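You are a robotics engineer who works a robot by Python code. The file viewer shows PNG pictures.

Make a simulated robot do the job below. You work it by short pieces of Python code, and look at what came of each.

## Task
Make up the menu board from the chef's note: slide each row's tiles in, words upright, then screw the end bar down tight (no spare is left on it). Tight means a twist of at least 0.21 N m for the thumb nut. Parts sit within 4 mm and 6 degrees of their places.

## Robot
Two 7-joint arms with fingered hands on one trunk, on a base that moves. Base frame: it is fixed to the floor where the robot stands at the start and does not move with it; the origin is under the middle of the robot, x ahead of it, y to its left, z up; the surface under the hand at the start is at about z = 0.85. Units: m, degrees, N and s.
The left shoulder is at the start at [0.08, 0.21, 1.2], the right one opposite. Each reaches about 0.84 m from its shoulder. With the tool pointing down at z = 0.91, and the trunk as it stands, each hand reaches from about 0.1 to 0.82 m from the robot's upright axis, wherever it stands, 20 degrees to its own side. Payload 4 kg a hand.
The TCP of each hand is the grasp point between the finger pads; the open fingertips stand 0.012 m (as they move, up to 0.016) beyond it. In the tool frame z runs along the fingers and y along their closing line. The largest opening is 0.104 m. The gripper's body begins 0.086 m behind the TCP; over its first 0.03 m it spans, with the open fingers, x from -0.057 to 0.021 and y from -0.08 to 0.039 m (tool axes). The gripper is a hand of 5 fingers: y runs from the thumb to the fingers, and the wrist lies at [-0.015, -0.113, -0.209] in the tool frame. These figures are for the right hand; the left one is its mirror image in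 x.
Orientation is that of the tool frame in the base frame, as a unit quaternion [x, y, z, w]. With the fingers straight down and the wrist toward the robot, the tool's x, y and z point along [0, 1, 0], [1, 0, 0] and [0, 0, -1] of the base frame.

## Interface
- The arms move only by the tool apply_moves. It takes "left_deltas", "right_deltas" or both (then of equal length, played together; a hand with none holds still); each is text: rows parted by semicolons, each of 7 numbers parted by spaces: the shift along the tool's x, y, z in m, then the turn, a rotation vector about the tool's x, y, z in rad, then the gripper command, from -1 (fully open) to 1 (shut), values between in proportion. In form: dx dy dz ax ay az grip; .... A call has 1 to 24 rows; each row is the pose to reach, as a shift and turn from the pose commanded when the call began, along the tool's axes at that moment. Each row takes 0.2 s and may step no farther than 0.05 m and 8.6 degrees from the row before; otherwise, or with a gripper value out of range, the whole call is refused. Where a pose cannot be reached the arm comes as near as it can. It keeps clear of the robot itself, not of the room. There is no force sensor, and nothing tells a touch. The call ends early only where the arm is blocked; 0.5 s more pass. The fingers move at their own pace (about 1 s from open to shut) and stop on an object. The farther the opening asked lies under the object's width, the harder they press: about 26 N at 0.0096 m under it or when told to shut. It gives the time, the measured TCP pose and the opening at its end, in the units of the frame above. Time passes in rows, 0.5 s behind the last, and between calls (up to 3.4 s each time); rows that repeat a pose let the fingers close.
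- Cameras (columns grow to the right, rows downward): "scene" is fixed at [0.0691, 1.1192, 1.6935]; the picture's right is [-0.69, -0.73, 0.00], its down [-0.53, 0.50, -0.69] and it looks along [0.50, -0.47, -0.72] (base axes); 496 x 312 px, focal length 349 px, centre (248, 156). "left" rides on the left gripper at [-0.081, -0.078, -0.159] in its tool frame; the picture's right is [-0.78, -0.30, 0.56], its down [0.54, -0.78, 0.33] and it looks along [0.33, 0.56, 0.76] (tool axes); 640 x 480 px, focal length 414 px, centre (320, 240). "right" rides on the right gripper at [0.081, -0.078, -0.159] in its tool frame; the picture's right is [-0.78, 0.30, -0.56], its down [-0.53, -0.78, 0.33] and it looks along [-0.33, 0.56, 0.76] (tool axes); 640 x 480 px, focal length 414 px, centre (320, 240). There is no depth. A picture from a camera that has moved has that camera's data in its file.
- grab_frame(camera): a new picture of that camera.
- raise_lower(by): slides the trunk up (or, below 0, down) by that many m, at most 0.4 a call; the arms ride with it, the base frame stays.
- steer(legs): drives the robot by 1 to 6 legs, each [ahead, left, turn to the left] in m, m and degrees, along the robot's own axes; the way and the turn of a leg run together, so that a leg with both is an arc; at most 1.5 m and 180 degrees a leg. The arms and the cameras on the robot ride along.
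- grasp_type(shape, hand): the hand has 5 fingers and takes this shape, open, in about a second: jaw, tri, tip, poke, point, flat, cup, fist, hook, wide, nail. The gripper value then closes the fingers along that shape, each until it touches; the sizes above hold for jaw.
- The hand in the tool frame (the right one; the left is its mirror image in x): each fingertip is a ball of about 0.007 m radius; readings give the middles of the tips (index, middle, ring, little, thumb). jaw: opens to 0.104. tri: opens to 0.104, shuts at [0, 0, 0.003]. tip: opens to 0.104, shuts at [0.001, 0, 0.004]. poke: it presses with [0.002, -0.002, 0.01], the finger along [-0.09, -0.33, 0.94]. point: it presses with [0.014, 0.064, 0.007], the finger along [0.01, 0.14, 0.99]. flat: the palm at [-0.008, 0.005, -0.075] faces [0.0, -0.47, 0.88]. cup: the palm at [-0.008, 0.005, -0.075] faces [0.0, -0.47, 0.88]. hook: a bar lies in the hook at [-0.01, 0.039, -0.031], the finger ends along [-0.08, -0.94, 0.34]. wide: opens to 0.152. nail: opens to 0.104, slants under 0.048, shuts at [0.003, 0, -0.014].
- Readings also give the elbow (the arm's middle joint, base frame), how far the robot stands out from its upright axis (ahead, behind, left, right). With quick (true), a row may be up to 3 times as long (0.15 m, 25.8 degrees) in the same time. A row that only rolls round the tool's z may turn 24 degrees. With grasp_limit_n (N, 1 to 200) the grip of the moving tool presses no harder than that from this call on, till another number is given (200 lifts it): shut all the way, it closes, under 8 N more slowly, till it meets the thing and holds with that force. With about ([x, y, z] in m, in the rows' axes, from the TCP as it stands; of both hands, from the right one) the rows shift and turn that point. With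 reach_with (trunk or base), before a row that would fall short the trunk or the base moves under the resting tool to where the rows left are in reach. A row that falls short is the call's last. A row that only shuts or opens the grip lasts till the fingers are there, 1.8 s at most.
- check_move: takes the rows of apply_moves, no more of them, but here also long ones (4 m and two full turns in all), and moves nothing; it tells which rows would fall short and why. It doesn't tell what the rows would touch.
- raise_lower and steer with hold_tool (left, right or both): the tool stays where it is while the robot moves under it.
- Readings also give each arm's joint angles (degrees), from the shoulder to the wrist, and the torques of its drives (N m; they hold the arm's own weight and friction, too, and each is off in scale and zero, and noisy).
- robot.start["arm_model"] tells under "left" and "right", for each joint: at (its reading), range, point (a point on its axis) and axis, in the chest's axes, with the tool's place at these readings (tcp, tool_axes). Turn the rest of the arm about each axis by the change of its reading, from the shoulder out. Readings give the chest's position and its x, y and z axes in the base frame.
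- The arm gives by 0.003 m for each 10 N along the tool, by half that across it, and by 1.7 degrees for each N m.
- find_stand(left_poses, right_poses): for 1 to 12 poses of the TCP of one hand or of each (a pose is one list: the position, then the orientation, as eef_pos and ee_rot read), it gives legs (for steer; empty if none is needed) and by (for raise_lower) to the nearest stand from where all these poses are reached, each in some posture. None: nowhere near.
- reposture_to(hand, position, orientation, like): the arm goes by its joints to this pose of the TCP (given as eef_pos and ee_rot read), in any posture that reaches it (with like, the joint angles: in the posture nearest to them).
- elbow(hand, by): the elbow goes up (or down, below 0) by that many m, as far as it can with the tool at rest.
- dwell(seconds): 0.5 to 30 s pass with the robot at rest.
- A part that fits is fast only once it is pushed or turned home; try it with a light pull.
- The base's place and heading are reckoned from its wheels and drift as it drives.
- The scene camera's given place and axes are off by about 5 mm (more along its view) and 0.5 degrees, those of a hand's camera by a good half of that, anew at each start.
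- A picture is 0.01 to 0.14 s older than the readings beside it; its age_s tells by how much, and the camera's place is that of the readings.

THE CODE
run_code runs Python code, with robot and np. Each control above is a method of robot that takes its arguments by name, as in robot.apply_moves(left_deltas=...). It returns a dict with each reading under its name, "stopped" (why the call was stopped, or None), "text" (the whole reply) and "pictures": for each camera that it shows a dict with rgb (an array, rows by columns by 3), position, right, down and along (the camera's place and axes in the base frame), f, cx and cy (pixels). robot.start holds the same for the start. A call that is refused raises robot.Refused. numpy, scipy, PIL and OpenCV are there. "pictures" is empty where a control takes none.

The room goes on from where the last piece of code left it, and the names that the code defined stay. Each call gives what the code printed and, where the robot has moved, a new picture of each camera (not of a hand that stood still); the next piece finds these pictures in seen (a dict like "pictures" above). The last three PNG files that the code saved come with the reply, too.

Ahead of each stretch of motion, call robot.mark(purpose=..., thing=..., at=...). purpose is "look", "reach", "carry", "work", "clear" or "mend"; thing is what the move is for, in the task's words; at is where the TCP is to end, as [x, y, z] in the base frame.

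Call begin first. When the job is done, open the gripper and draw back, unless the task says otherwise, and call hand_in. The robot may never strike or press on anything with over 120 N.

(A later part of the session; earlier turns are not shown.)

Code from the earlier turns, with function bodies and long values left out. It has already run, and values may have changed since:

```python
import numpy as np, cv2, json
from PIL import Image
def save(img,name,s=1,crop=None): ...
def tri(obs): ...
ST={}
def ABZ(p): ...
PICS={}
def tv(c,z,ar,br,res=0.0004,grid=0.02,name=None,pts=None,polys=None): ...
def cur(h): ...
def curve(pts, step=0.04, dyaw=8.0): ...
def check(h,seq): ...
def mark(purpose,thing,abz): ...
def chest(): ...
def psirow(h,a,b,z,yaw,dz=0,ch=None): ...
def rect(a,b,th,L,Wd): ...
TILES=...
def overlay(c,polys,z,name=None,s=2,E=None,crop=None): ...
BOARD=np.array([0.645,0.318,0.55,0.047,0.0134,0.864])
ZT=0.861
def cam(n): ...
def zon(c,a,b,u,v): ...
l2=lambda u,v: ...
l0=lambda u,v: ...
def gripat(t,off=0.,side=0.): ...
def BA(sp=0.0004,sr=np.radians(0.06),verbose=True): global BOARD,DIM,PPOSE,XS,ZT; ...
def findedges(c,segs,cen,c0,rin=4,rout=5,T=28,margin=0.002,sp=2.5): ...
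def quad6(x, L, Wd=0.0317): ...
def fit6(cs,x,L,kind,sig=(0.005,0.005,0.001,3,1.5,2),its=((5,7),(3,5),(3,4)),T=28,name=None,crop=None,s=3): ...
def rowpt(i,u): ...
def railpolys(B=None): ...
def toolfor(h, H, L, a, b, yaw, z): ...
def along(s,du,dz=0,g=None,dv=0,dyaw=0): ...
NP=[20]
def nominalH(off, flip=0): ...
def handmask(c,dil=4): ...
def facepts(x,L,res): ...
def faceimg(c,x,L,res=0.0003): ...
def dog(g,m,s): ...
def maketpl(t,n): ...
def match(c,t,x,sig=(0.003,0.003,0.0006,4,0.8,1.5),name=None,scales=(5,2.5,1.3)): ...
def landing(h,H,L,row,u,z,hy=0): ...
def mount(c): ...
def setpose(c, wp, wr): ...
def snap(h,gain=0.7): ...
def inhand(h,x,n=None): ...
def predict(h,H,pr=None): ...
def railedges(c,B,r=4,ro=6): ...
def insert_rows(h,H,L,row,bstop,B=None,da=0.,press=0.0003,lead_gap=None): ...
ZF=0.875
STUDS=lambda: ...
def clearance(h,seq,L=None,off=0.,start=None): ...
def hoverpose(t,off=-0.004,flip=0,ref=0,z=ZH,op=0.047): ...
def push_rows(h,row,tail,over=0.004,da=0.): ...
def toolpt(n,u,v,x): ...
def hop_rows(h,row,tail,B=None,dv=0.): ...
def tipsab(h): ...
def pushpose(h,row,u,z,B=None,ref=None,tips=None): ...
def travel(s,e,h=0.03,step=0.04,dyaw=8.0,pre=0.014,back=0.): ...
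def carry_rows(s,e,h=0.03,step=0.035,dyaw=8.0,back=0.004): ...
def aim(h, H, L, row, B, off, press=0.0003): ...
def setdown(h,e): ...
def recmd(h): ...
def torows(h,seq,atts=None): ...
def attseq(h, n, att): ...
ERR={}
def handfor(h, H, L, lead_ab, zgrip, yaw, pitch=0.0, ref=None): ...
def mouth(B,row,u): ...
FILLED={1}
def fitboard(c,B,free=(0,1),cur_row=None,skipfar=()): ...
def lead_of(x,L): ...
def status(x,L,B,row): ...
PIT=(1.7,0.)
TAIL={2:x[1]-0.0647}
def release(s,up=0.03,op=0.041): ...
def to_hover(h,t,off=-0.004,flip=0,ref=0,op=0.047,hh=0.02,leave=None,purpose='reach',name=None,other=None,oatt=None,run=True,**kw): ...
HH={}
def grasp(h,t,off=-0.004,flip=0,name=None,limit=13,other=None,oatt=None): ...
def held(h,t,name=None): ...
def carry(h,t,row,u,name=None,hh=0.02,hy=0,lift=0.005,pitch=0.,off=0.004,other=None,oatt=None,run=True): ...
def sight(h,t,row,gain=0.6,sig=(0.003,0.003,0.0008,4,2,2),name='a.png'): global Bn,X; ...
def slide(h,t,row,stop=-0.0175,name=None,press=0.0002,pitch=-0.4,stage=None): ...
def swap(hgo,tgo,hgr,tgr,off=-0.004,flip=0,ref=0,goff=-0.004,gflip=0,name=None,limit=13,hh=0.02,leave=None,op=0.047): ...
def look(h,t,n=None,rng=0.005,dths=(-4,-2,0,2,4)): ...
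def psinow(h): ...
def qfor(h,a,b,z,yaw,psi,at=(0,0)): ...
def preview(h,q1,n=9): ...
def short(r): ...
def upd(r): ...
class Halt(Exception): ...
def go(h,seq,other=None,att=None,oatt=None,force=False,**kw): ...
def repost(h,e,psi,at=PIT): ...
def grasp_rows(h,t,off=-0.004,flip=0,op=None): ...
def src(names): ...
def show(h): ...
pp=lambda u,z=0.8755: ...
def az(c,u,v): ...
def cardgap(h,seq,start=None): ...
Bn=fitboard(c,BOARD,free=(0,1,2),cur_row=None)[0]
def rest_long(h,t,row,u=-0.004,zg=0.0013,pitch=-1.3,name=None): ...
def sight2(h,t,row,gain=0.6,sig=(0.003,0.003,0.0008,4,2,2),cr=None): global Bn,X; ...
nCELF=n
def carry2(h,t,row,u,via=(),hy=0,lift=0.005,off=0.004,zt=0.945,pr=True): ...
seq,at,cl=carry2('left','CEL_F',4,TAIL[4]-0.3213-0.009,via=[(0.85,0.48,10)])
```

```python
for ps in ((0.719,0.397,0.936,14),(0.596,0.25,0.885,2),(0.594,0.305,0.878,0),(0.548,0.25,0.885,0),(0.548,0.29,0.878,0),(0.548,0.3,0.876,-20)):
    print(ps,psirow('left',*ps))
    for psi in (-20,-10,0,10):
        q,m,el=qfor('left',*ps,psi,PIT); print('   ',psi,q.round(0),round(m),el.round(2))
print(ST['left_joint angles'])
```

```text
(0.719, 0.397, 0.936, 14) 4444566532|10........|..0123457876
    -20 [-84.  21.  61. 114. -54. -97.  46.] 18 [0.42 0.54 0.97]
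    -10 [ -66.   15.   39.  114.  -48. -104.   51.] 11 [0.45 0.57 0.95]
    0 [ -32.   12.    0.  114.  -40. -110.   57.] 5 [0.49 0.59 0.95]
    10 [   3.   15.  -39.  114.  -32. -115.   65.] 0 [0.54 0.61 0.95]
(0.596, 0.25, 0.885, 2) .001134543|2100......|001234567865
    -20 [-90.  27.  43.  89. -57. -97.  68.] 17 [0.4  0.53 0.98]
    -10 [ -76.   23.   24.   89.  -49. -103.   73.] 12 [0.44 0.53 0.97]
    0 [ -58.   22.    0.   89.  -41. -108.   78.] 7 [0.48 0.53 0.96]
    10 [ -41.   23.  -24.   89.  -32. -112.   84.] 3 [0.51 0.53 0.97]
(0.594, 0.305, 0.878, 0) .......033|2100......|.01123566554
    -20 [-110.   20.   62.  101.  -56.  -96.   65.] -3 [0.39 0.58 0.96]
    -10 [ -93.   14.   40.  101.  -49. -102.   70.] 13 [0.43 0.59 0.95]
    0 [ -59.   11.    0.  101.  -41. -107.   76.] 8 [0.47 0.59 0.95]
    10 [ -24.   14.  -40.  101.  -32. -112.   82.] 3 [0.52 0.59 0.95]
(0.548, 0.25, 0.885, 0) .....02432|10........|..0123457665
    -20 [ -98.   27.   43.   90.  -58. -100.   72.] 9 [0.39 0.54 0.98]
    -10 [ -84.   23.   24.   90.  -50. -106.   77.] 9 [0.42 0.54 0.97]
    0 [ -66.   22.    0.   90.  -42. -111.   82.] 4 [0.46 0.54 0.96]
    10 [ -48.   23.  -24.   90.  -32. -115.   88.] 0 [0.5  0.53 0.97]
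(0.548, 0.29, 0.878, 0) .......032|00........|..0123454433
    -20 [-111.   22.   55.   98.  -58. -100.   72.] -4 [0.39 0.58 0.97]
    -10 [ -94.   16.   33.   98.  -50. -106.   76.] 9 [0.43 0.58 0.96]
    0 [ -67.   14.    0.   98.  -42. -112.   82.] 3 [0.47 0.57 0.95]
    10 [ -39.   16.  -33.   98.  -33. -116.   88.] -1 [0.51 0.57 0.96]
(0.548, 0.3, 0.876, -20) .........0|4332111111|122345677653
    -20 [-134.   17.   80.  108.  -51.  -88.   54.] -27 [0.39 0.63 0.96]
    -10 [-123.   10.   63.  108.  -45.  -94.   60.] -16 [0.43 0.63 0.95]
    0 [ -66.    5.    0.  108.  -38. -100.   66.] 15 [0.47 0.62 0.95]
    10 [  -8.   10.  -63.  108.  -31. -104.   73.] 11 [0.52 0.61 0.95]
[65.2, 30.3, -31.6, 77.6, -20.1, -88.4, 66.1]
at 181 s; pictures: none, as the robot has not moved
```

```python
e=seq[-1]
full=seq[2::2]+[e,along(e,0,-0.005),along(e,0.028,-0.005),along(e,0.055,-0.005),along(e,0.05,0.03),np.r_[0.66,0.38,0.945,5,1],np.r_[0.73,0.5,0.945,8,1],np.r_[0.76,0.65,0.945,10,1],np.r_[0.72,0.8,0.93,13,1],np.r_[0.705,0.835,0.87,13,1]]
r=check('left',full); print({k:v for k,v in r.items() if k not in ('text','pictures')})
for ps in full[-6:]: print(ps.round(3),psirow('left',*ps[:4]))
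```

```text
every row is in reach
left fingertips at the last pose, as now bent (base frame): [[0.529, 0.967, 0.866], [0.524, 0.983, 0.866], [0.49, 0.986, 0.927], [0.484, 0.995, 0.934], [0.488, 0.957, 0.866]]
{'stopped': None, 'every row is in reach': '', 'left fingertips at the last pose, as now bent (base frame)': [[0.529, 0.967, 0.866], [0.524, 0.983, 0.866], [0.49, 0.986, 0.927], [0.484, 0.995, 0.934], [0.488, 0.957, 0.866]]}
[0.596 0.304 0.913 2.951 1.   ] ......1321|0.........|...012356554
[0.66  0.38  0.945 5.    1.   ] .....01321|0.........|....12356765
[0.73  0.5   0.945 8.    1.   ] 55443221..|.322111111|223445555555
[ 0.76   0.65   0.945 10.     1.   ] 4444444442|..........|......012344
[ 0.72  0.8   0.93 13.    1.  ] 5544445556|..........|............
[ 0.705  0.835  0.87  13.     1.   ] 7777777884|..........|............
at 181 s; pictures: scene
```

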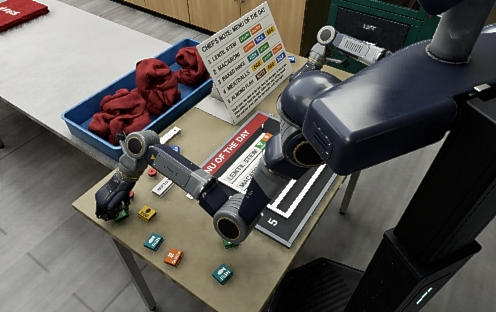

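```python
g=grasp_rows('right','NUTS',-0.004,0); assert cl>0.004
k=len(seq)-len(g)-5; oth=[cur('right')]*k+g
mark('carry','CELERY tile',seq[-1]); go('left',seq,att=(at,2,len(seq)-3),other=oth,oatt=(PIT,k,k+1),grasp_limit_n=13)
held('right','NUTS'); sight('left','CEL_F',4); print(ST['left_joint angles'])
```

```text
left t 187.3 [0.5953 0.254  0.8817] yaw 2.9 open [0.0247]
   err mm [-1.1 -0.4 -1.1] yaw -0.07 tq [0.23, 8.89, 0.79, 2.67, -0.92, 0.19, -0.07] elbow [0.5  0.54 0.97]
right t 187.3 [0.7203 0.1317 0.8648] yaw 76.3 open [0.0246]
   err mm [ 1.1 -0.4  0.5] yaw 0.11 tq [-2.4, 11.59, 0.28, 3.4, 1.19, -0.25, 0.14] elbow [0.41 0.07 1.09]
   fused-cmd [ 0.3 -0.3  0.8] rot [ 0.05 -0.01  0.02]
match NUTS [ 0.7164  0.1324  0.8616 77.7597 -0.4924  0.0437] ncc 0.992 seen 0.79
   in hand [ 0.003  -0.0004  0.0031] [[0.0092, 0.0187, 0.0045], [-0.0091, 0.0203, 0.0042], [0.0003, -0.0225, 0.0029]]
   fused-cmd [-1.  -0.6 -1.1] rot [-0.01 -0.08 -0.11]
board in this picture [0.6395 0.3203 0.4173] [21 20  0] rms 0.22
match CEL_F [ 0.5939  0.2591  0.8791 -0.0037  0.1771  0.3553] ncc 0.975 seen 0.63
   front: -0.1 mm off line, -41.1 mm in, top z 0.8792; yaw -0.4 pitch 0.2 roll 0.4
[-43.9, 21.7, -19.4, 90.1, -33.8, -110.9, 83.9]
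at 187 s; pictures: scene, right, left, a.png
```

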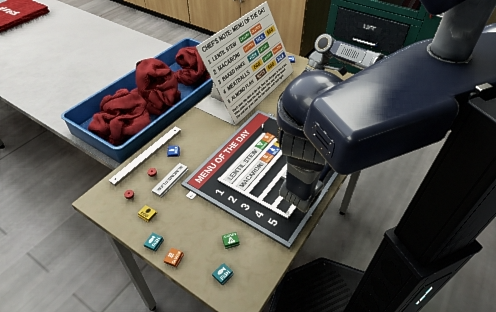

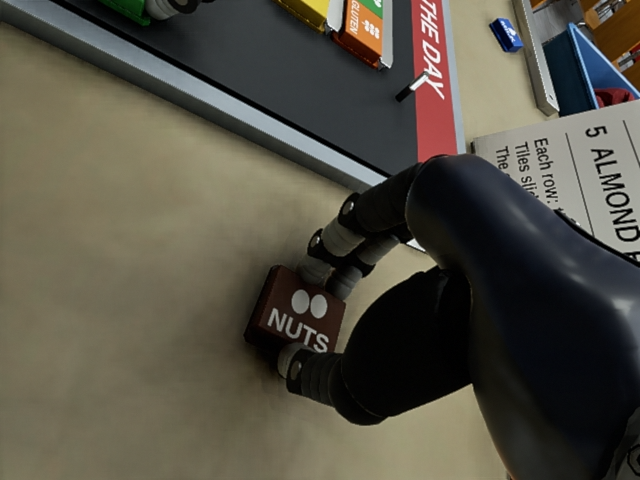

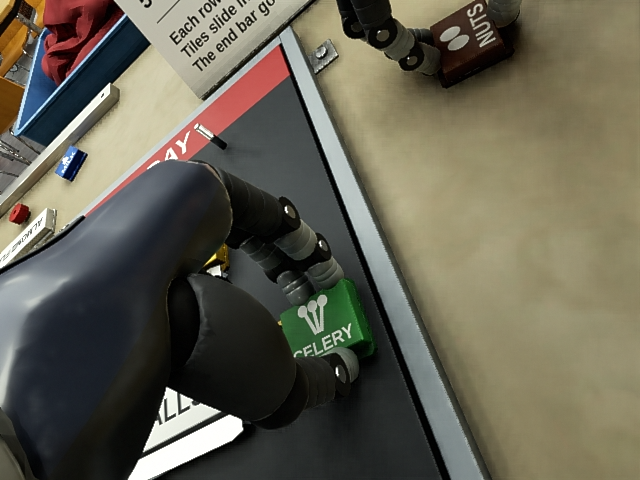

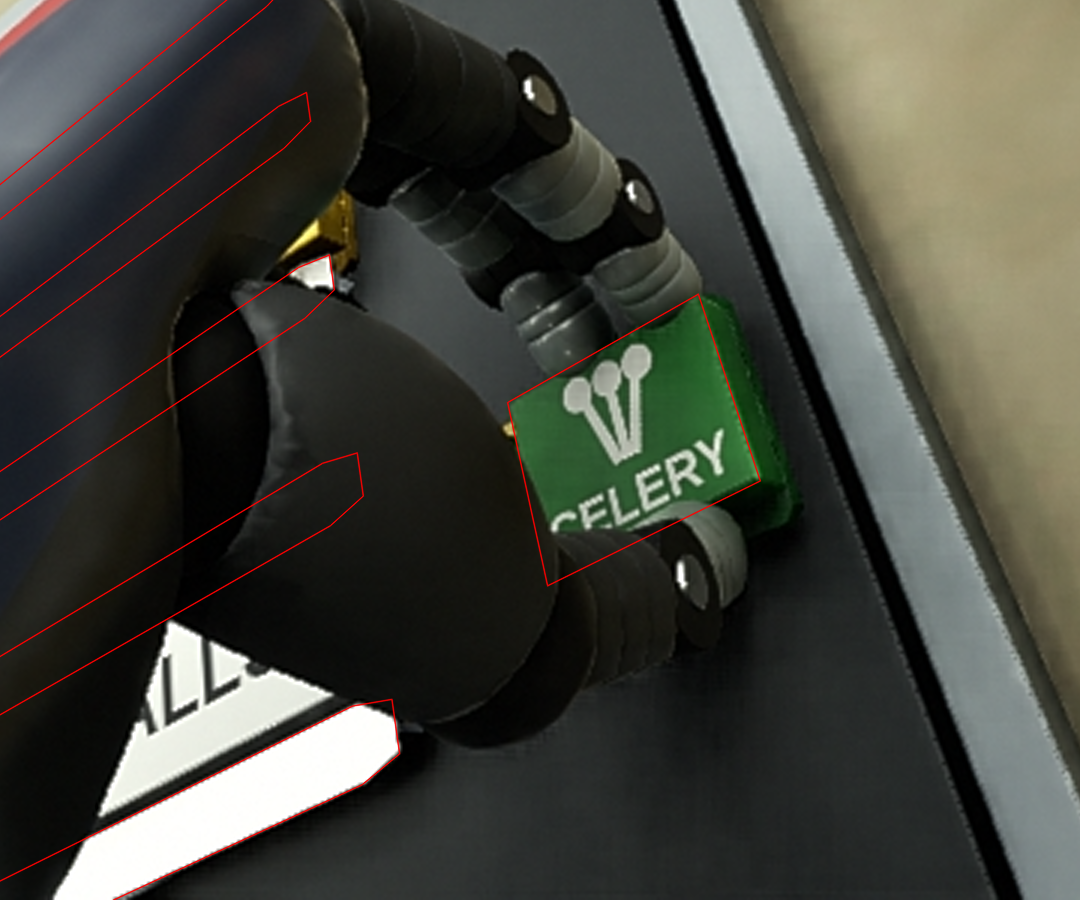

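```python
n=slide('left','CEL_F',4,name='CELERY tile',stage=0.010); print(ST['left_joint angles'])
```

```text
correction [ 0.3  0.  -4.3] yaw 0.43 att [ 1.088  -0.9916]
left t 188.8 [0.5949 0.2751 0.8781] yaw 3.3 open [0.0246]
   err mm [-1.1  2.   0.2] yaw -0.02 tq [0.34, 6.26, 0.82, 1.72, -0.48, -0.31, -0.14] elbow [0.5  0.56 0.96]
left t 190.3 [0.5942 0.3042 0.8791] yaw 3.3 open [0.0249]
   err mm [-1.6  1.7  1.2] yaw -0.02 tq [0.55, 5.37, 0.91, 1.99, -0.5, -0.17, -0.11] elbow [0.49 0.59 0.95]
board in this picture [0.6381 0.3214 0.4173] [31 36  2] rms 0.37
match CEL_F [0.593  0.3082 0.8758 0.3741 0.4298 0.0618] ncc 0.972 seen 0.64
   front: 0.6 mm off line, 6.9 mm in, top z 0.8759; yaw -0.0 pitch 0.4 roll 0.1
   tail -32.6 mm from the mouth
[-41.6, 12.3, -19.6, 100.6, -36.9, -110.7, 81.8]
at 190 s; pictures: scene, left, a.png
```

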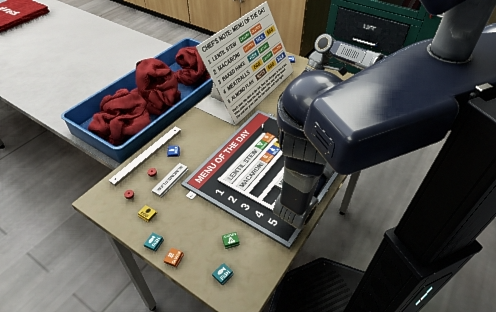

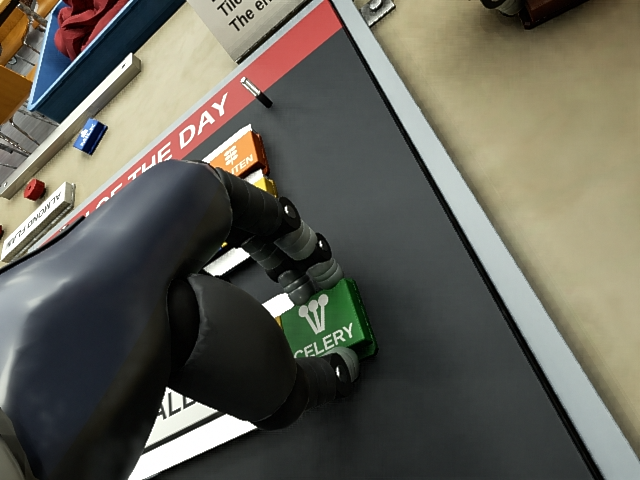

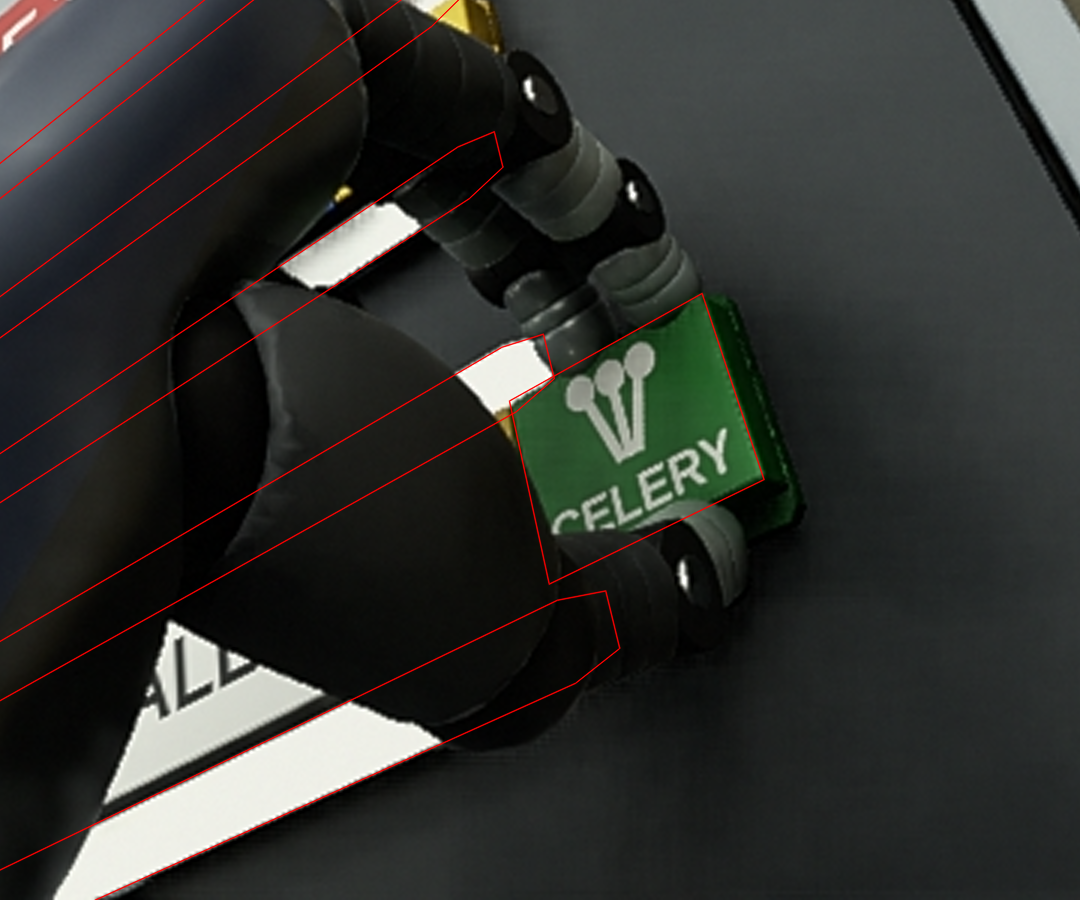

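```python
def hover2(h,t,via=(),off=-0.004,flip=0,ref=0,op=0.047,zt=0.945,leave=None,pr=False):
    s=cur(h); seq=release(s) if leave is None else list(leave); e=hoverpose(t,off,flip,ref,op=op); p=along(e,0,0.010); s1=seq[-1]
    seq+=curve([s1,np.r_[s1[:2],zt,s1[3],e[4]]]+[np.r_[v[0],v[1],zt,v[2],e[4]] for v in via]+[np.r_[e[:2],zt-0.005,e[3],e[4]],p],0.04,8.2)+[along(e,0,0.0035),e]
    if pr:
        for q in seq[::3]: print(q.round(3),psirow(h,*q[:4]))
    cl=min(clearance(h,seq),cardgap(h,seq)-0.008); return seq,cl
def arrive(h,t,seq,name,other=None,oatt=None,**kw):
    mark('reach',name,seq[-1]); go(h,seq,other=other,att=(PIT,3,len(seq)-3),oatt=oatt,**kw)
    n=snap(h); look(h,t,n); maketpl(t,n); overlay(cam(n),[rect(*TILES[t][:4],0.032)],ZT,'a.png',2); print(ST[h+'_joint angles']); return n
seq,cl=hover2('left','GLU_2',via=[(0.82,0.38,0),(0.88,0.70,12)],ref=13,pr=True); assert cl>0.002
n=arrive('left','GLU_2',seq,'GLUTEN tile')
```

```text
[0.596 0.302 0.878 3.318 0.212] .......143|210.......|.00123465544
[0.606 0.303 0.914 3.208 0.175] .....01421|0.........|...012456655
[0.691 0.374 0.935 3.478 0.12 ] 2112234543|210.......|.01124567876
[0.75  0.47  0.941 5.098 0.105] 7776666765|5433222222|334567777765
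[0.78  0.579 0.941 7.476 0.099] 5555555555|....001223|345555555555
[ 0.777  0.692  0.938 10.116  0.097] 6666666666|..........|.........012
[ 0.736  0.797  0.926 12.398  0.096] 6655555666|7.........|............
[ 0.705  0.834  0.896 13.     0.096] 6555556677|..........|............
   rows 23 stud clearance 39.9 mm (row 1), over tiles 25.9 mm (row 1)
   card gap 147 mm (row 8)
left t 196.8 [0.7035 0.8355 0.8943] yaw 12.9 open [0.0458]
   err mm [-1.9  1.1  1.3] yaw -0.08 tq [-0.28, 1.8, 0.73, 2.93, 0.59, 1.03, -0.02] elbow [0.43 0.61 0.95]
   fused-cmd [-1.2  0.9  0.7] rot [-0.16 -0.21 -0.07]
L85 GLU_2 [ 0.7045  0.8383 13.    ] -> [ 0.702   0.8353 13.4655  0.0397  0.0313] [27 23 18 18] 0.24
[36.9, -6.2, 52.8, 118.9, 31.0, -85.0, -38.0]
at 197 s; pictures: scene, left, a.png
```

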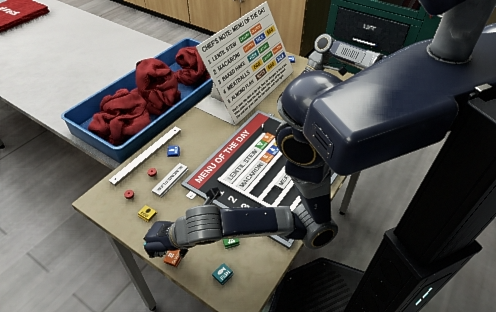

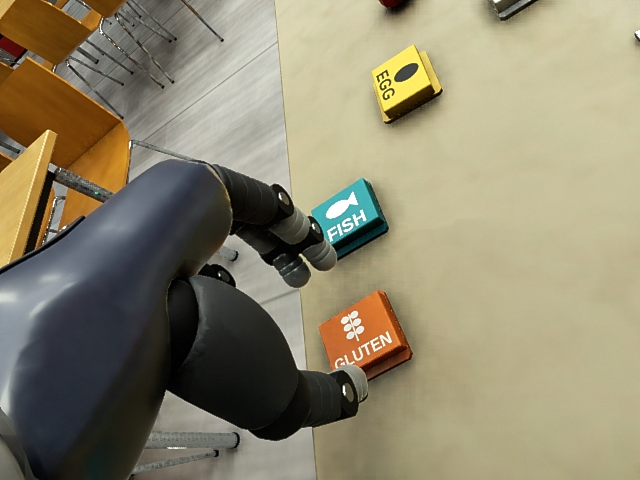

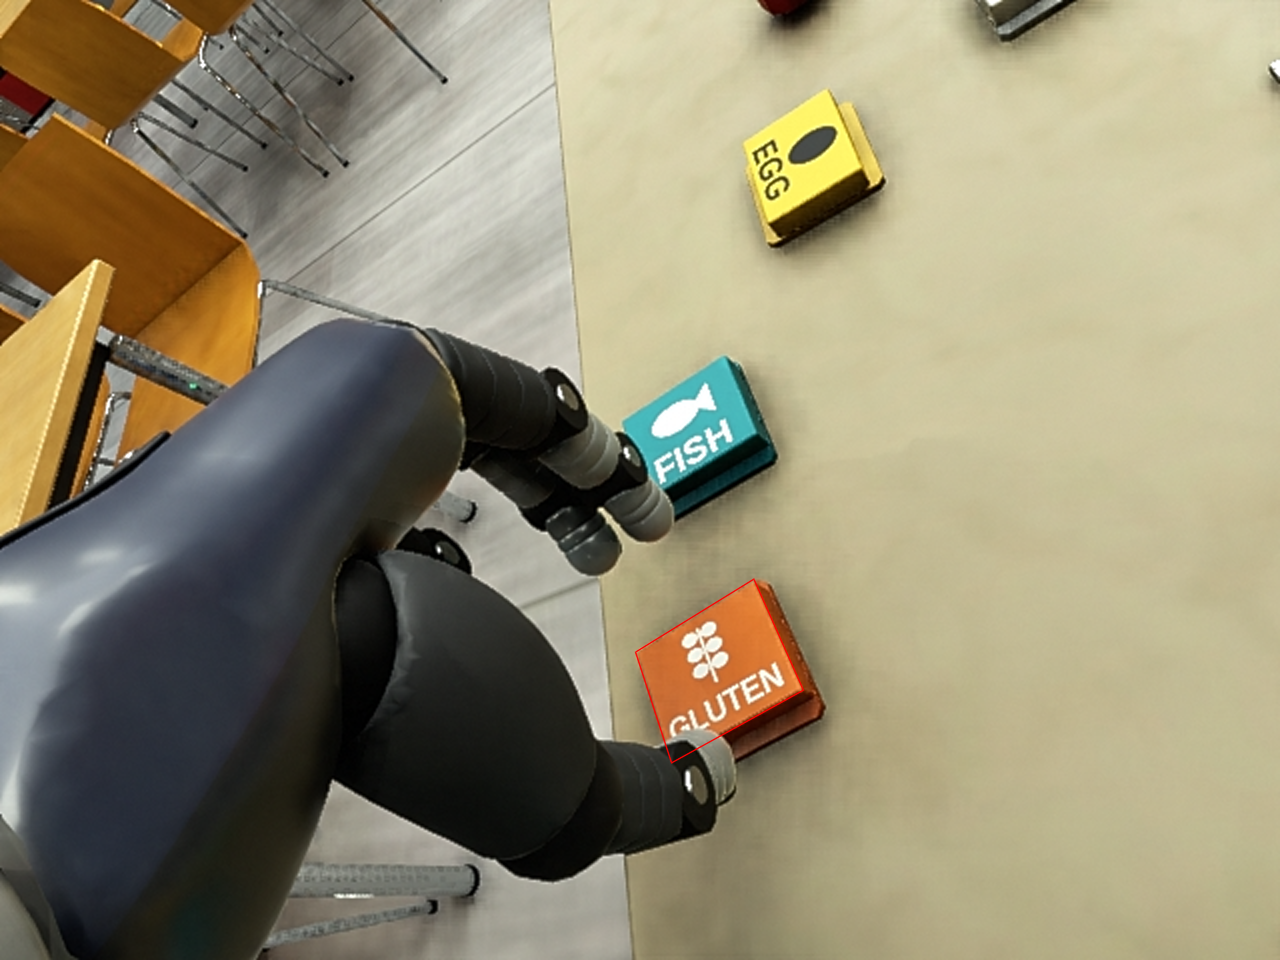

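```python
look('left','FISH_F',n); look('left','EGG_F',n)
X=grasp('left','GLU_2',name='GLUTEN tile')
seq,at,cl=carry2('left','GLU_2',4,TAIL[4]-0.3213-0.009,via=[(0.88,0.70,12),(0.82,0.38,2)],pr=False); assert cl>0.004
mark('carry','GLUTEN tile',seq[-1]); go('left',seq,att=(at,2,len(seq)-3)); sight('left','GLU_2',4); print(ST['left_joint angles'])
```

```text
L85 FISH_F [0.7785 0.8323 8.    ] -> [0.7759 0.8326 9.4651 0.0394 0.0311] [24 15 22  3] 0.12
L85 EGG_F [  0.8547   0.7788 -87.5386] -> [  0.8549   0.7781 -87.1924   0.0397   0.0312] [17 21  9 20] 0.1
left t 199.0 [0.7035 0.8318 0.8639] yaw 13.6 open [0.0266]
   err mm [ 0.6  0.5 -0.4] yaw 0.13 tq [0.08, 0.88, 1.36, 3.04, 0.55, 1.05, -0.09] elbow [0.39 0.61 0.96]
   fused-cmd [ 0.5  0.2 -0.6] rot [-0.06 -0.19  0.07]
match GLU_2 [ 0.6992  0.8354  0.8616 12.7775 -0.0173 -0.6277] ncc 0.975 seen 0.62
   in hand [ 0.0048 -0.0031  0.0023] [[-0.0095, 0.0179, 0.0041], [0.0088, 0.0186, 0.0033], [0.0001, -0.0252, 0.0032]]
   rows 24 stud clearance 64.8 mm (row 18), over tiles 35.2 mm (row 20)
   card gap 136 mm (row 16)
left t 204.1 [0.5972 0.2558 0.8801] yaw 1.3 open [0.025]
   err mm [-0.3  1.  -2.4] yaw 0.20 tq [0.21, 8.79, 0.79, 2.82, -0.94, 0.28, -0.07] elbow [0.5  0.54 0.96]
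   fused-cmd [-0.4  0.6 -2.7] rot [0.08 0.19 0.22]
board in this picture [0.6397 0.3222 0.4173] [22 14  4] rms 0.20
match GLU_2 [ 0.5954  0.2603  0.8778 -0.3885  0.7293 -0.6463] ncc 0.928 seen 0.63
   front: 1.4 mm off line, -41.8 mm in, top z 0.8781; yaw -0.8 pitch 0.7 roll -0.6
[-44.8, 21.0, -18.2, 90.0, -35.1, -109.7, 82.3]
at 204 s; pictures: scene, left, a.png
```

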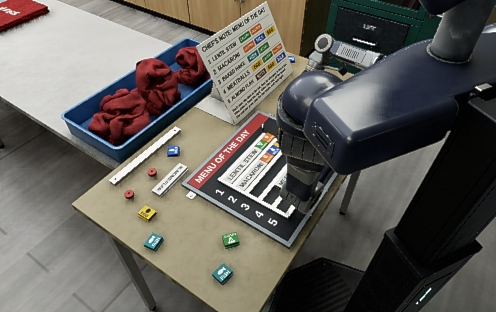

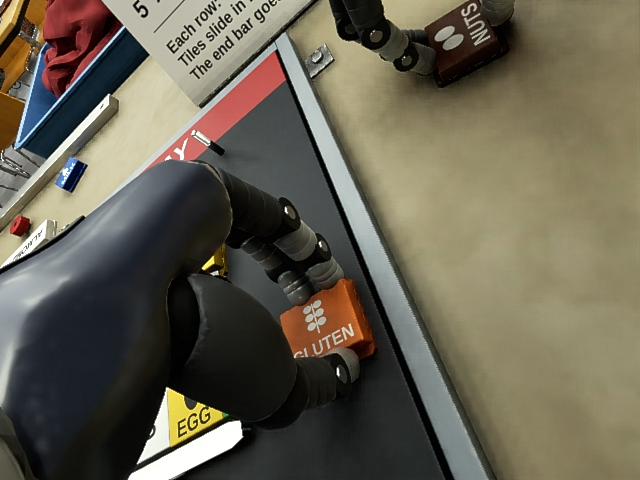

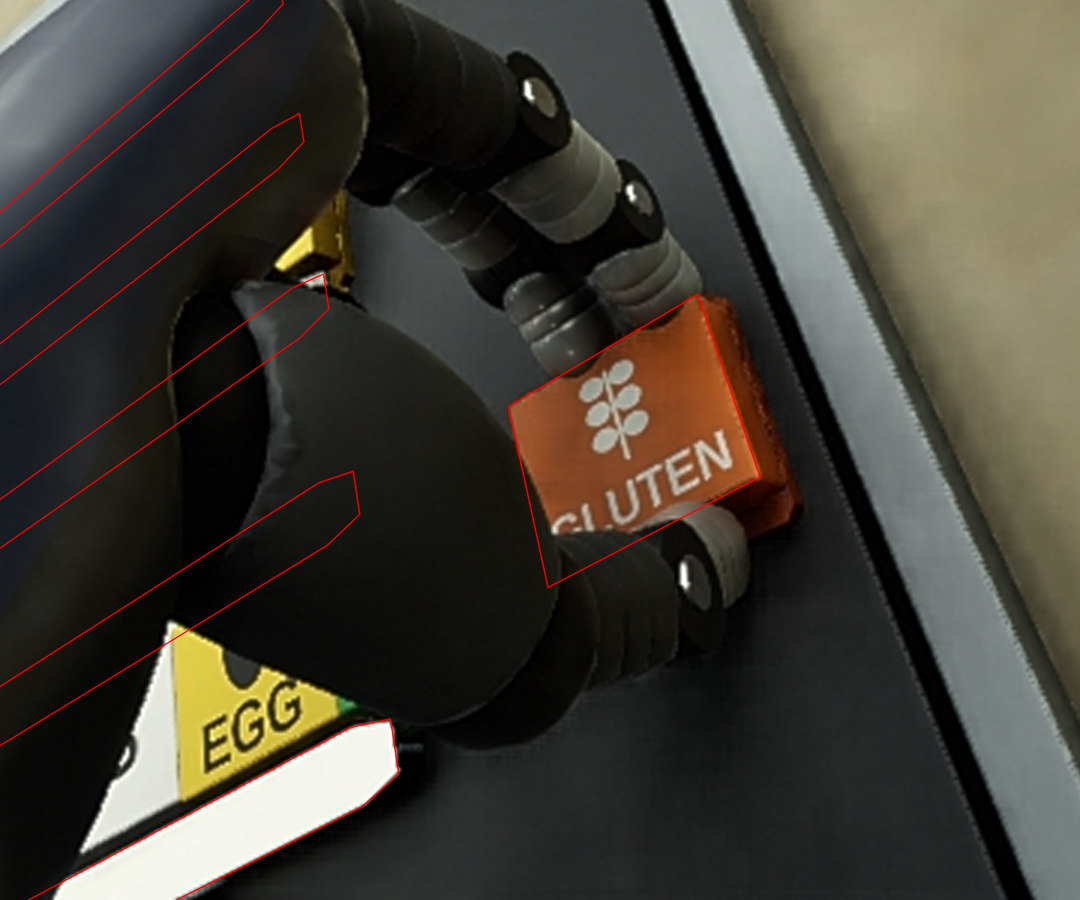

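```python
n=slide('left','GLU_2',4,name='GLUTEN tile',stage=0.010); print(ST['left_joint angles'])
```

```text
correction [-1.1  0.1 -3. ] yaw 0.86 att [ 2.9113 -1.1354]
left t 205.4 [0.5981 0.2733 0.8781] yaw 1.9 open [0.025]
   err mm [ 2.1 -0.3  0.2] yaw -0.19 tq [0.29, 7.43, 0.74, 2.05, -0.77, -0.06, -0.11] elbow [0.5  0.56 0.96]
left t 207.1 [0.5974 0.3039 0.8778] yaw 2.1 open [0.0249]
   err mm [ 1.5 -0.4 -0.1] yaw -0.03 tq [0.33, 6.83, 1.13, 2.14, -1.02, -0.03, -0.08] elbow [0.49 0.59 0.95]
board in this picture [0.6388 0.3199 0.4173] [31 31  2] rms 0.33
match GLU_2 [ 0.5953  0.3088  0.8745  1.2652  1.1863 -0.4459] ncc 0.915 seen 0.64
   front: 1.9 mm off line, 8.9 mm in, top z 0.8749; yaw 0.8 pitch 1.2 roll -0.4
   tail -30.6 mm from the mouth
[-42.9, 11.4, -18.8, 100.9, -38.9, -109.6, 80.9]
at 207 s; pictures: scene, left, a.png
```

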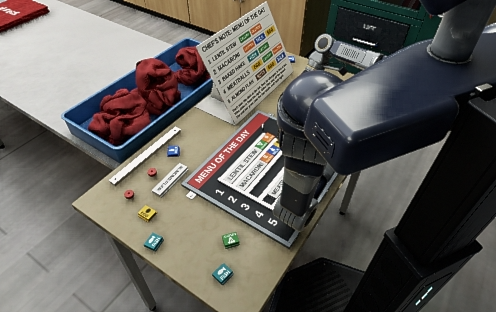

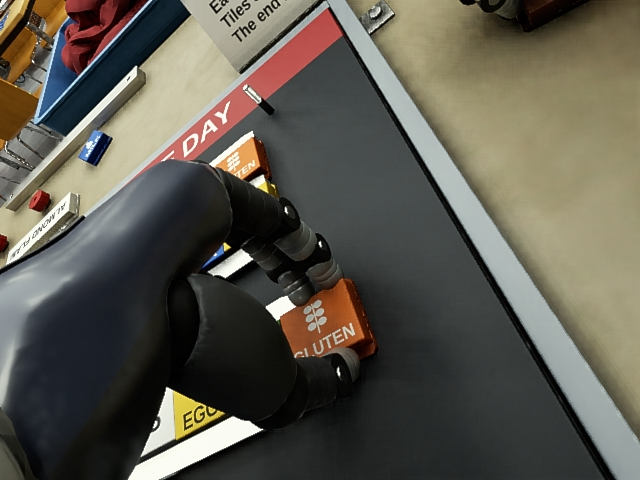

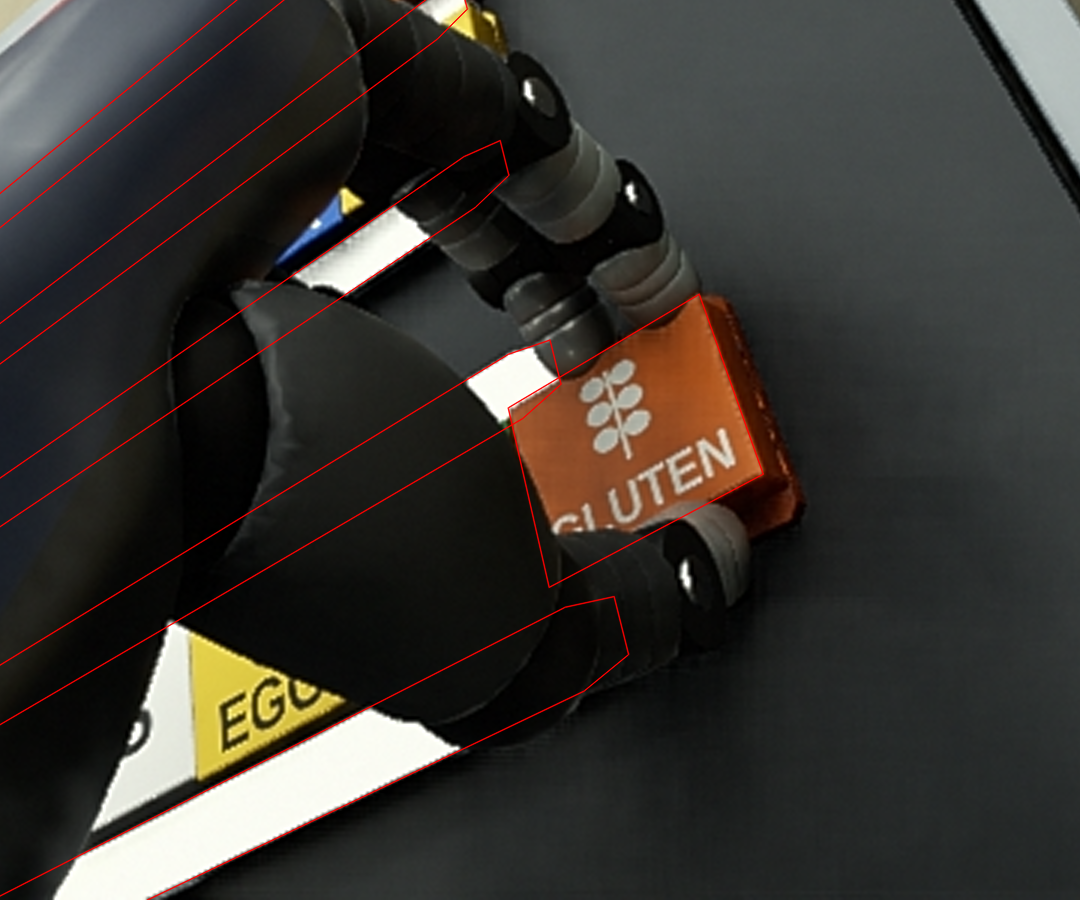

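```python
def hop(h,row,t,dv=0.,name=None):
    global Bn
    seq=hop_rows(h,row,TAIL[row],Bn,dv); k=1 if dv else 0
    for s in seq[-2:]: s[2]-=0.0008
    assert clearance(h,seq)>0.002
    mark('reach',name,seq[-1]); go(h,seq,att=((0,0),3+k,6+k)); print(tipsab(h))
    n=snap(h,0.6); c=cam(n); Bn=fitboard(c,BOARD,cur_row=row)[0]; print('row line at',mouth(Bn,row,0))
    overlay(c,railpolys(Bn),0,'a.png',3,None,(110,180,470,480) if h=='left' else (60,120,420,440))
hop('left',4,'GLU_2',dv=-0.0015,name='GLUTEN tile')
```

```text
rows 10 stud clearance 38.2 mm (row 2), over tiles 25.9 mm (row 1)
left t 210.3 [0.5931 0.2696 0.8765] yaw -19.0 open [0.0114]
   err mm [ 1.1 -0.5  0.1] yaw -0.30 tq [-0.21, 6.49, 0.3, 2.85, -0.93, 0.37, -0.03] elbow [0.5  0.59 0.95]
[array([0.6003, 0.2579, 0.8719]), array([0.6067, 0.2744, 0.8725]), array([0.579 , 0.2742, 0.8732])]
   fused-cmd [ 0.8 -1.1 -0.2] rot [ 0.39 -0.19 -0.27]
board in this picture [0.6375 0.3212 0.4173] [26  1  6] rms 0.17
row line at [0.5917 0.3209]
at 210 s; pictures: scene, left, a.png
```

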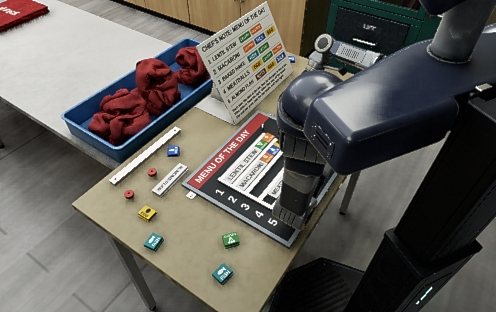

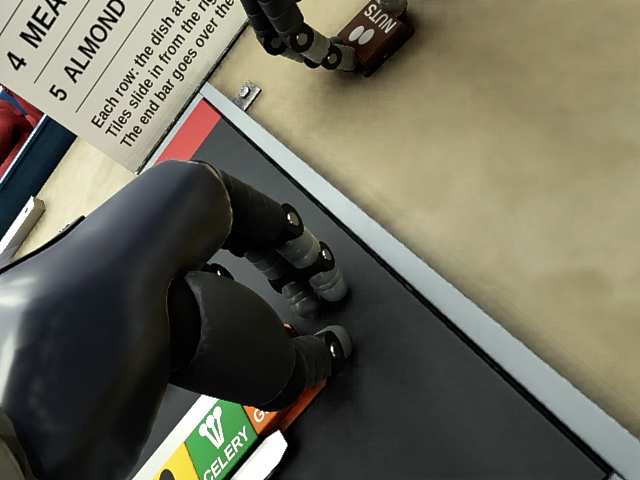

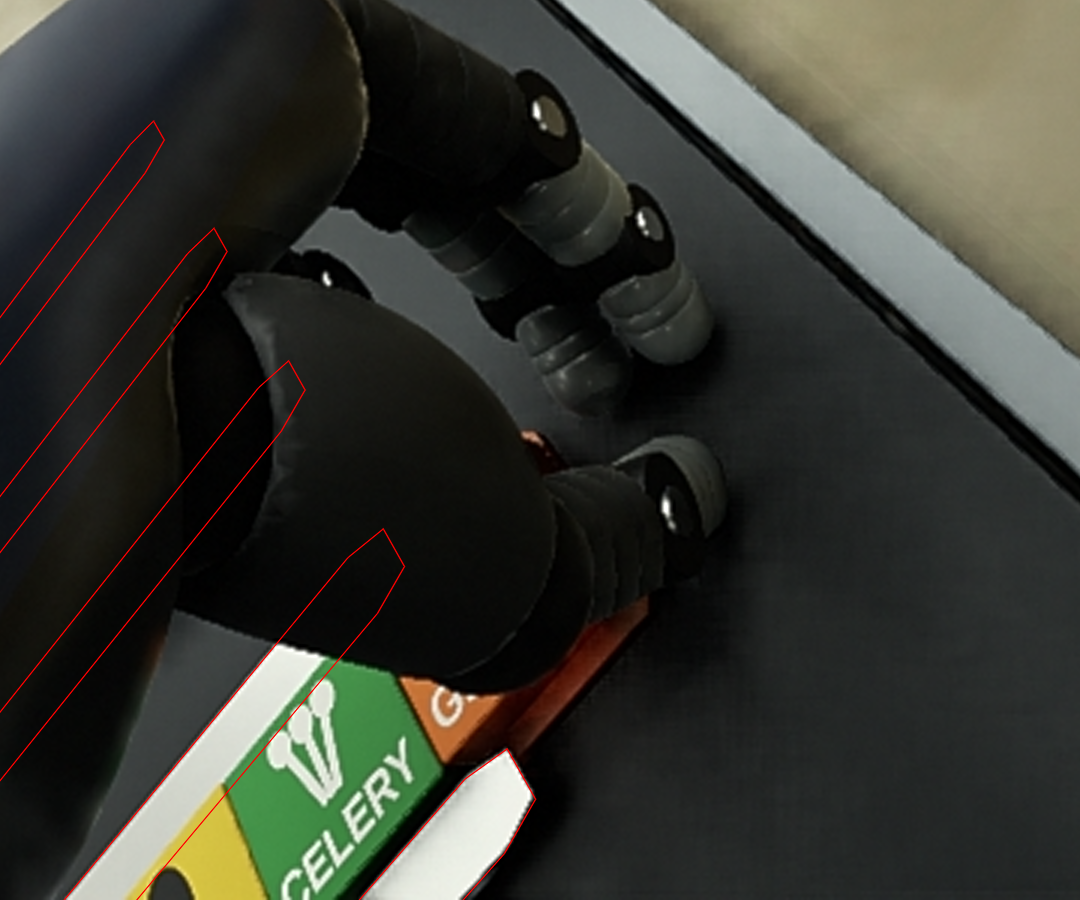

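```python
def pushhome(h,row,dv=0.0005,z=0.8758,end=0.001):
    tips=ST[h+'_fingertips']; pp=lambda u: along(pushpose(h,row,u,z,Bn,tips=tips),0,dv=dv)
    u0=TAIL[row]-mouth(Bn,row,0)[1]-0.003; seq=[pp(u) for u in np.linspace(u0,-0.013,5)]
    rest=[pp(u) for u in (-0.008,-0.004,-0.001,end)]
    assert clearance(h,seq+rest)>0.002
    mark('work','row %d tiles'%row,pp(end)); go(h,seq); print(tipsab(h))
    if ERR[h][1]>-2.2: go(h,rest); print(tipsab(h))
    n=snap(h,0); c=cam(n); B_=fitboard(c,BOARD,cur_row=row)[0]; a=mouth(B_,row,0)[0]
    tv(c,ZF,(a-0.06,a+0.08),(0.28,0.44),res=0.0002,grid=0.01,name='a.png'); return n
n=pushhome('left',4)
```

```text
rows 9 stud clearance 43.4 mm (row 5), over tiles 23.8 mm (row 6)
left t 211.6 [0.5913 0.2956 0.8762] yaw -18.6 open [0.0114]
   err mm [-0.3 -1.1  0.4] yaw -0.02 tq [0.23, 5.41, 0.5, 2.27, -0.74, 0.31, -0.12] elbow [0.48 0.61 0.95]
[array([0.5998, 0.2846, 0.8713]), array([0.6062, 0.301 , 0.8719]), array([0.5785, 0.3008, 0.8726])]
left t 212.9 [0.5924 0.3087 0.8758] yaw -18.6 open [0.0121]
   err mm [ 0.9 -2.   0. ] yaw -0.10 tq [0.42, 3.6, 0.9, 2.44, -0.86, -0.43, -0.25] elbow [0.48 0.63 0.95]
[array([0.5975, 0.2984, 0.8732]), array([0.6048, 0.3156, 0.873 ]), array([0.587 , 0.3124, 0.8746])]
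board in this picture [0.6384 0.3206 0.4173] [29 19 10] rms 0.21
at 213 s; pictures: scene, left, a.png
```

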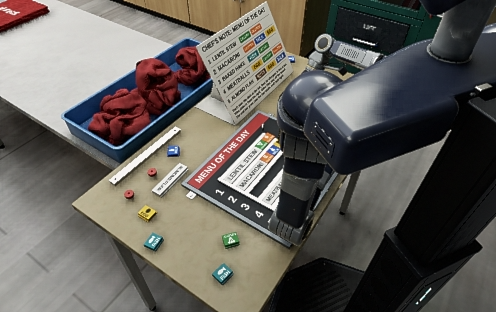

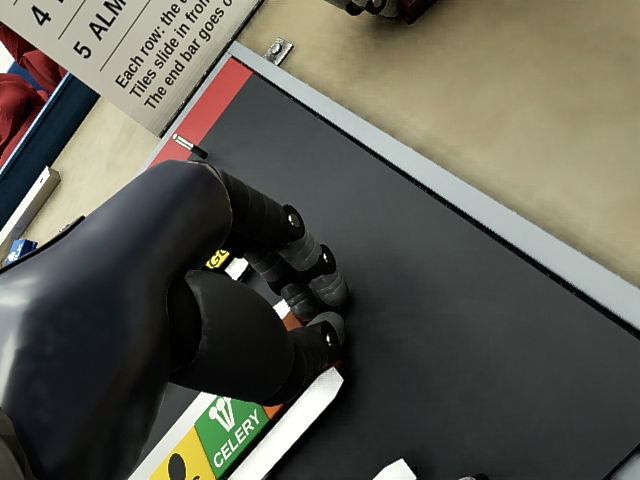

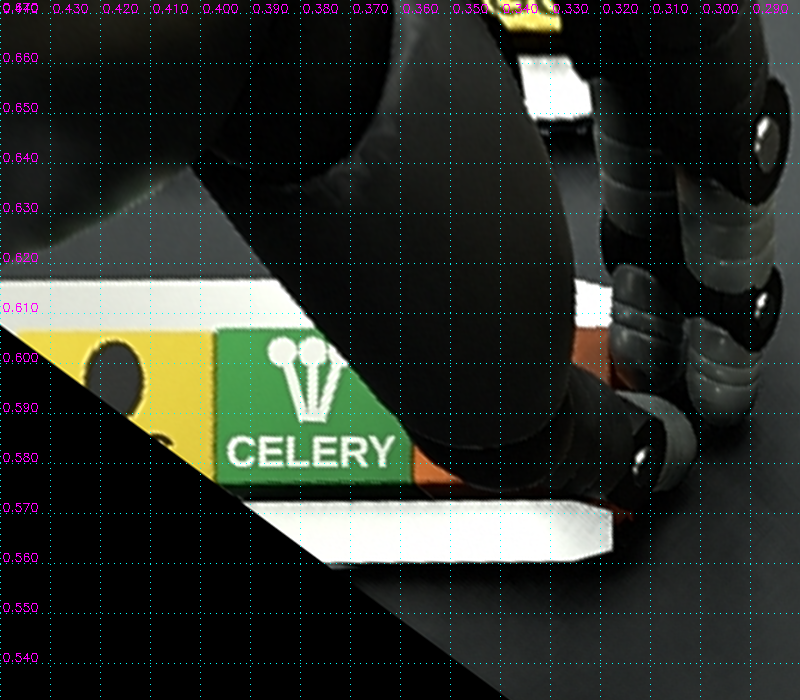

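```python
FILLED.add(4)
print(nCELF,[k for k in PICS][-16:])
c1=cam('L77'); c2=cam('L81'); 
save(np.hstack([c1['rgb'][330:450,410:540],c2['rgb'][330:450,385:515]]),'a.png',5)
p,e_=tri([(c1,470.2,388),(c2,446.5,391)]); print(ABZ(p),e_)
im1=tv(cam('L87'),0.864,(0.84,1.08),(0.5,0.8),res=0.0005); im2=tv(cam('L86'),0.864,(0.84,1.08),(0.5,0.8),res=0.0005)
Image.fromarray(np.hstack([im1,im2])).save('b.png')
```

```text
L77 ['L75', 'L76', 'L77', 'R78', 'R79', 'R80', 'L81', 'R82', 'L83', 'L84', 'L85', 'L86', 'L87', 'L88', 'L89', 'L90']
[0.9431 0.7661 0.8578] [array([0.1, 0.4]), array([-0.1, -0.5])]
at 213 s; pictures: a.png, b.png
```

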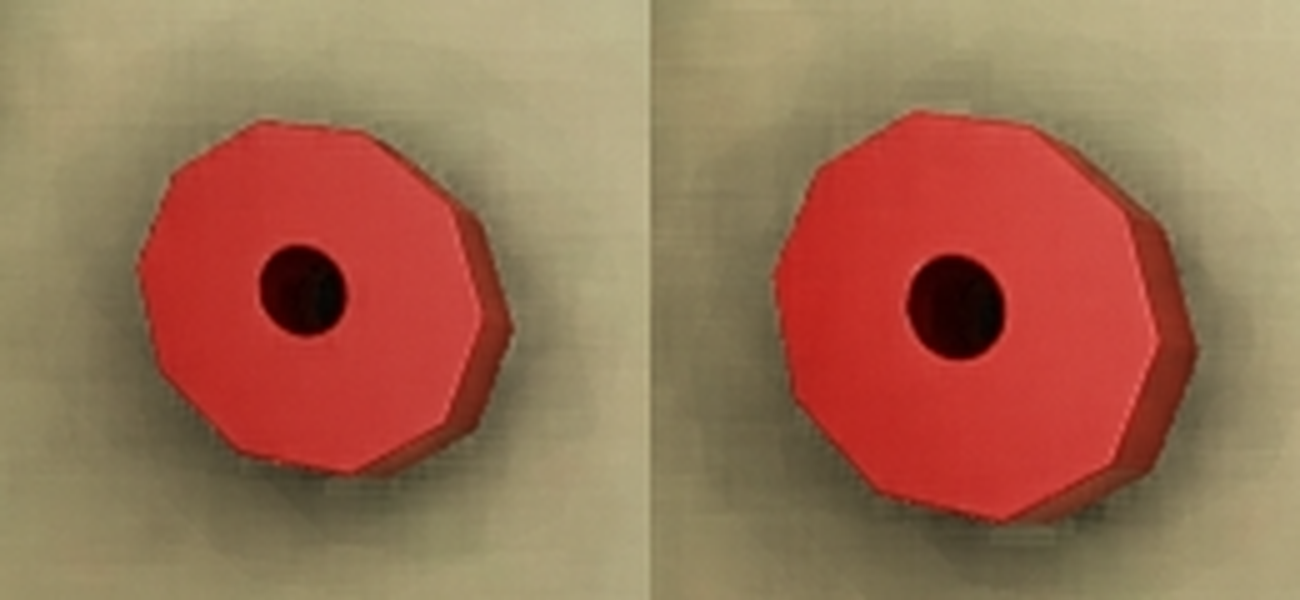

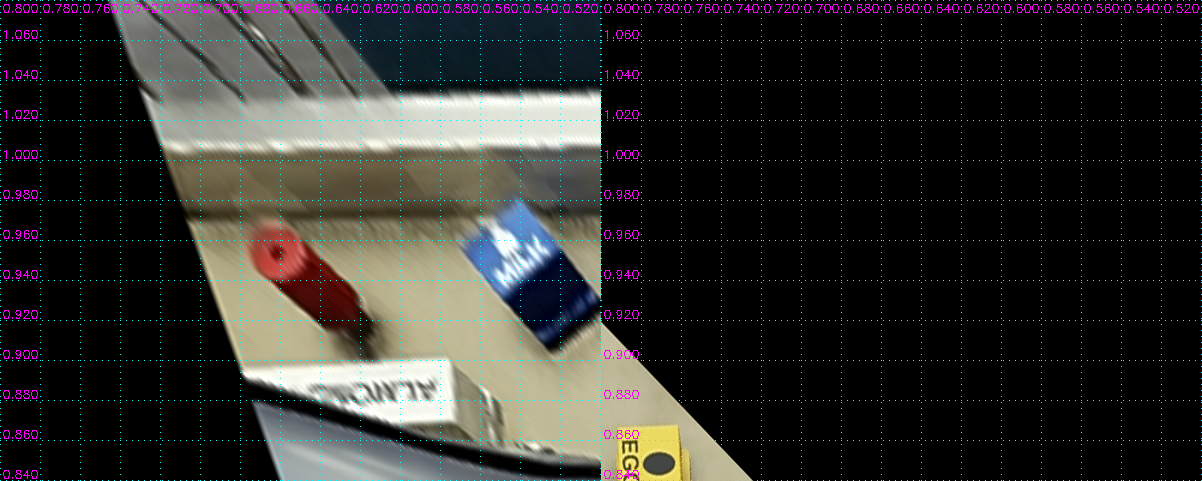

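```python
s=cur('left'); lv=[along(s,-0.005),along(s,-0.007,0.010),along(s,-0.007,0.026)]
seq,cl=hover2('left','FLAN',via=[(0.82,0.40,-10)],off=-0.036,flip=180,ref=0,op=0.044,leave=lv,pr=True); assert cl>0.002
n=arrive('left','FLAN',seq,'ALMOND FLAN tile'); nFLAN=n
```

```text
[  0.592   0.306   0.876 -18.541   0.808] .........1|6544332222|334456787643
[  0.603   0.309   0.916 -18.096   0.593] ........15|4321110001|112345678765
[  0.695   0.378   0.936 -13.379   0.277] 2211112356|5443322233|344567888865
[ 0.774  0.466  0.938 -8.144  0.191] 8888888887|7666666667|788888888875
[ 0.837  0.566  0.934 -2.727  0.161] 9999999988|8888665555|556677899875
[0.881 0.673 0.915 2.646 0.154] 9999999999|9996432111|111222344565
[0.885 0.687 0.893 3.289 0.154] 9999999999|9985321000|001122334564
   rows 19 stud clearance 44.1 mm (row 2), over tiles 23.8 mm (row 1)
   card gap 134 mm (row 9)
left t 217.1 [0.8846 0.6875 0.8908] yaw 3.3 open [0.0433]
   err mm [-0.5  0.6 -2.2] yaw -0.00 tq [-0.19, 6.53, -0.39, 3.06, 0.17, 1.24, -0.01] elbow [0.51 0.61 0.95]
   fused-cmd [-0.1 -0.1 -2. ] rot [-0.08  0.11  0.04]
L91 FLAN [  0.8872   0.651  183.2888] -> [  0.8874   0.65   183.1589   0.1297   0.0317] [ 83  18 100  27] 0.09
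[19.7, 11.5, 28.4, 105.1, 3.8, -77.8, -14.2]
at 217 s; pictures: scene, left, a.png
```

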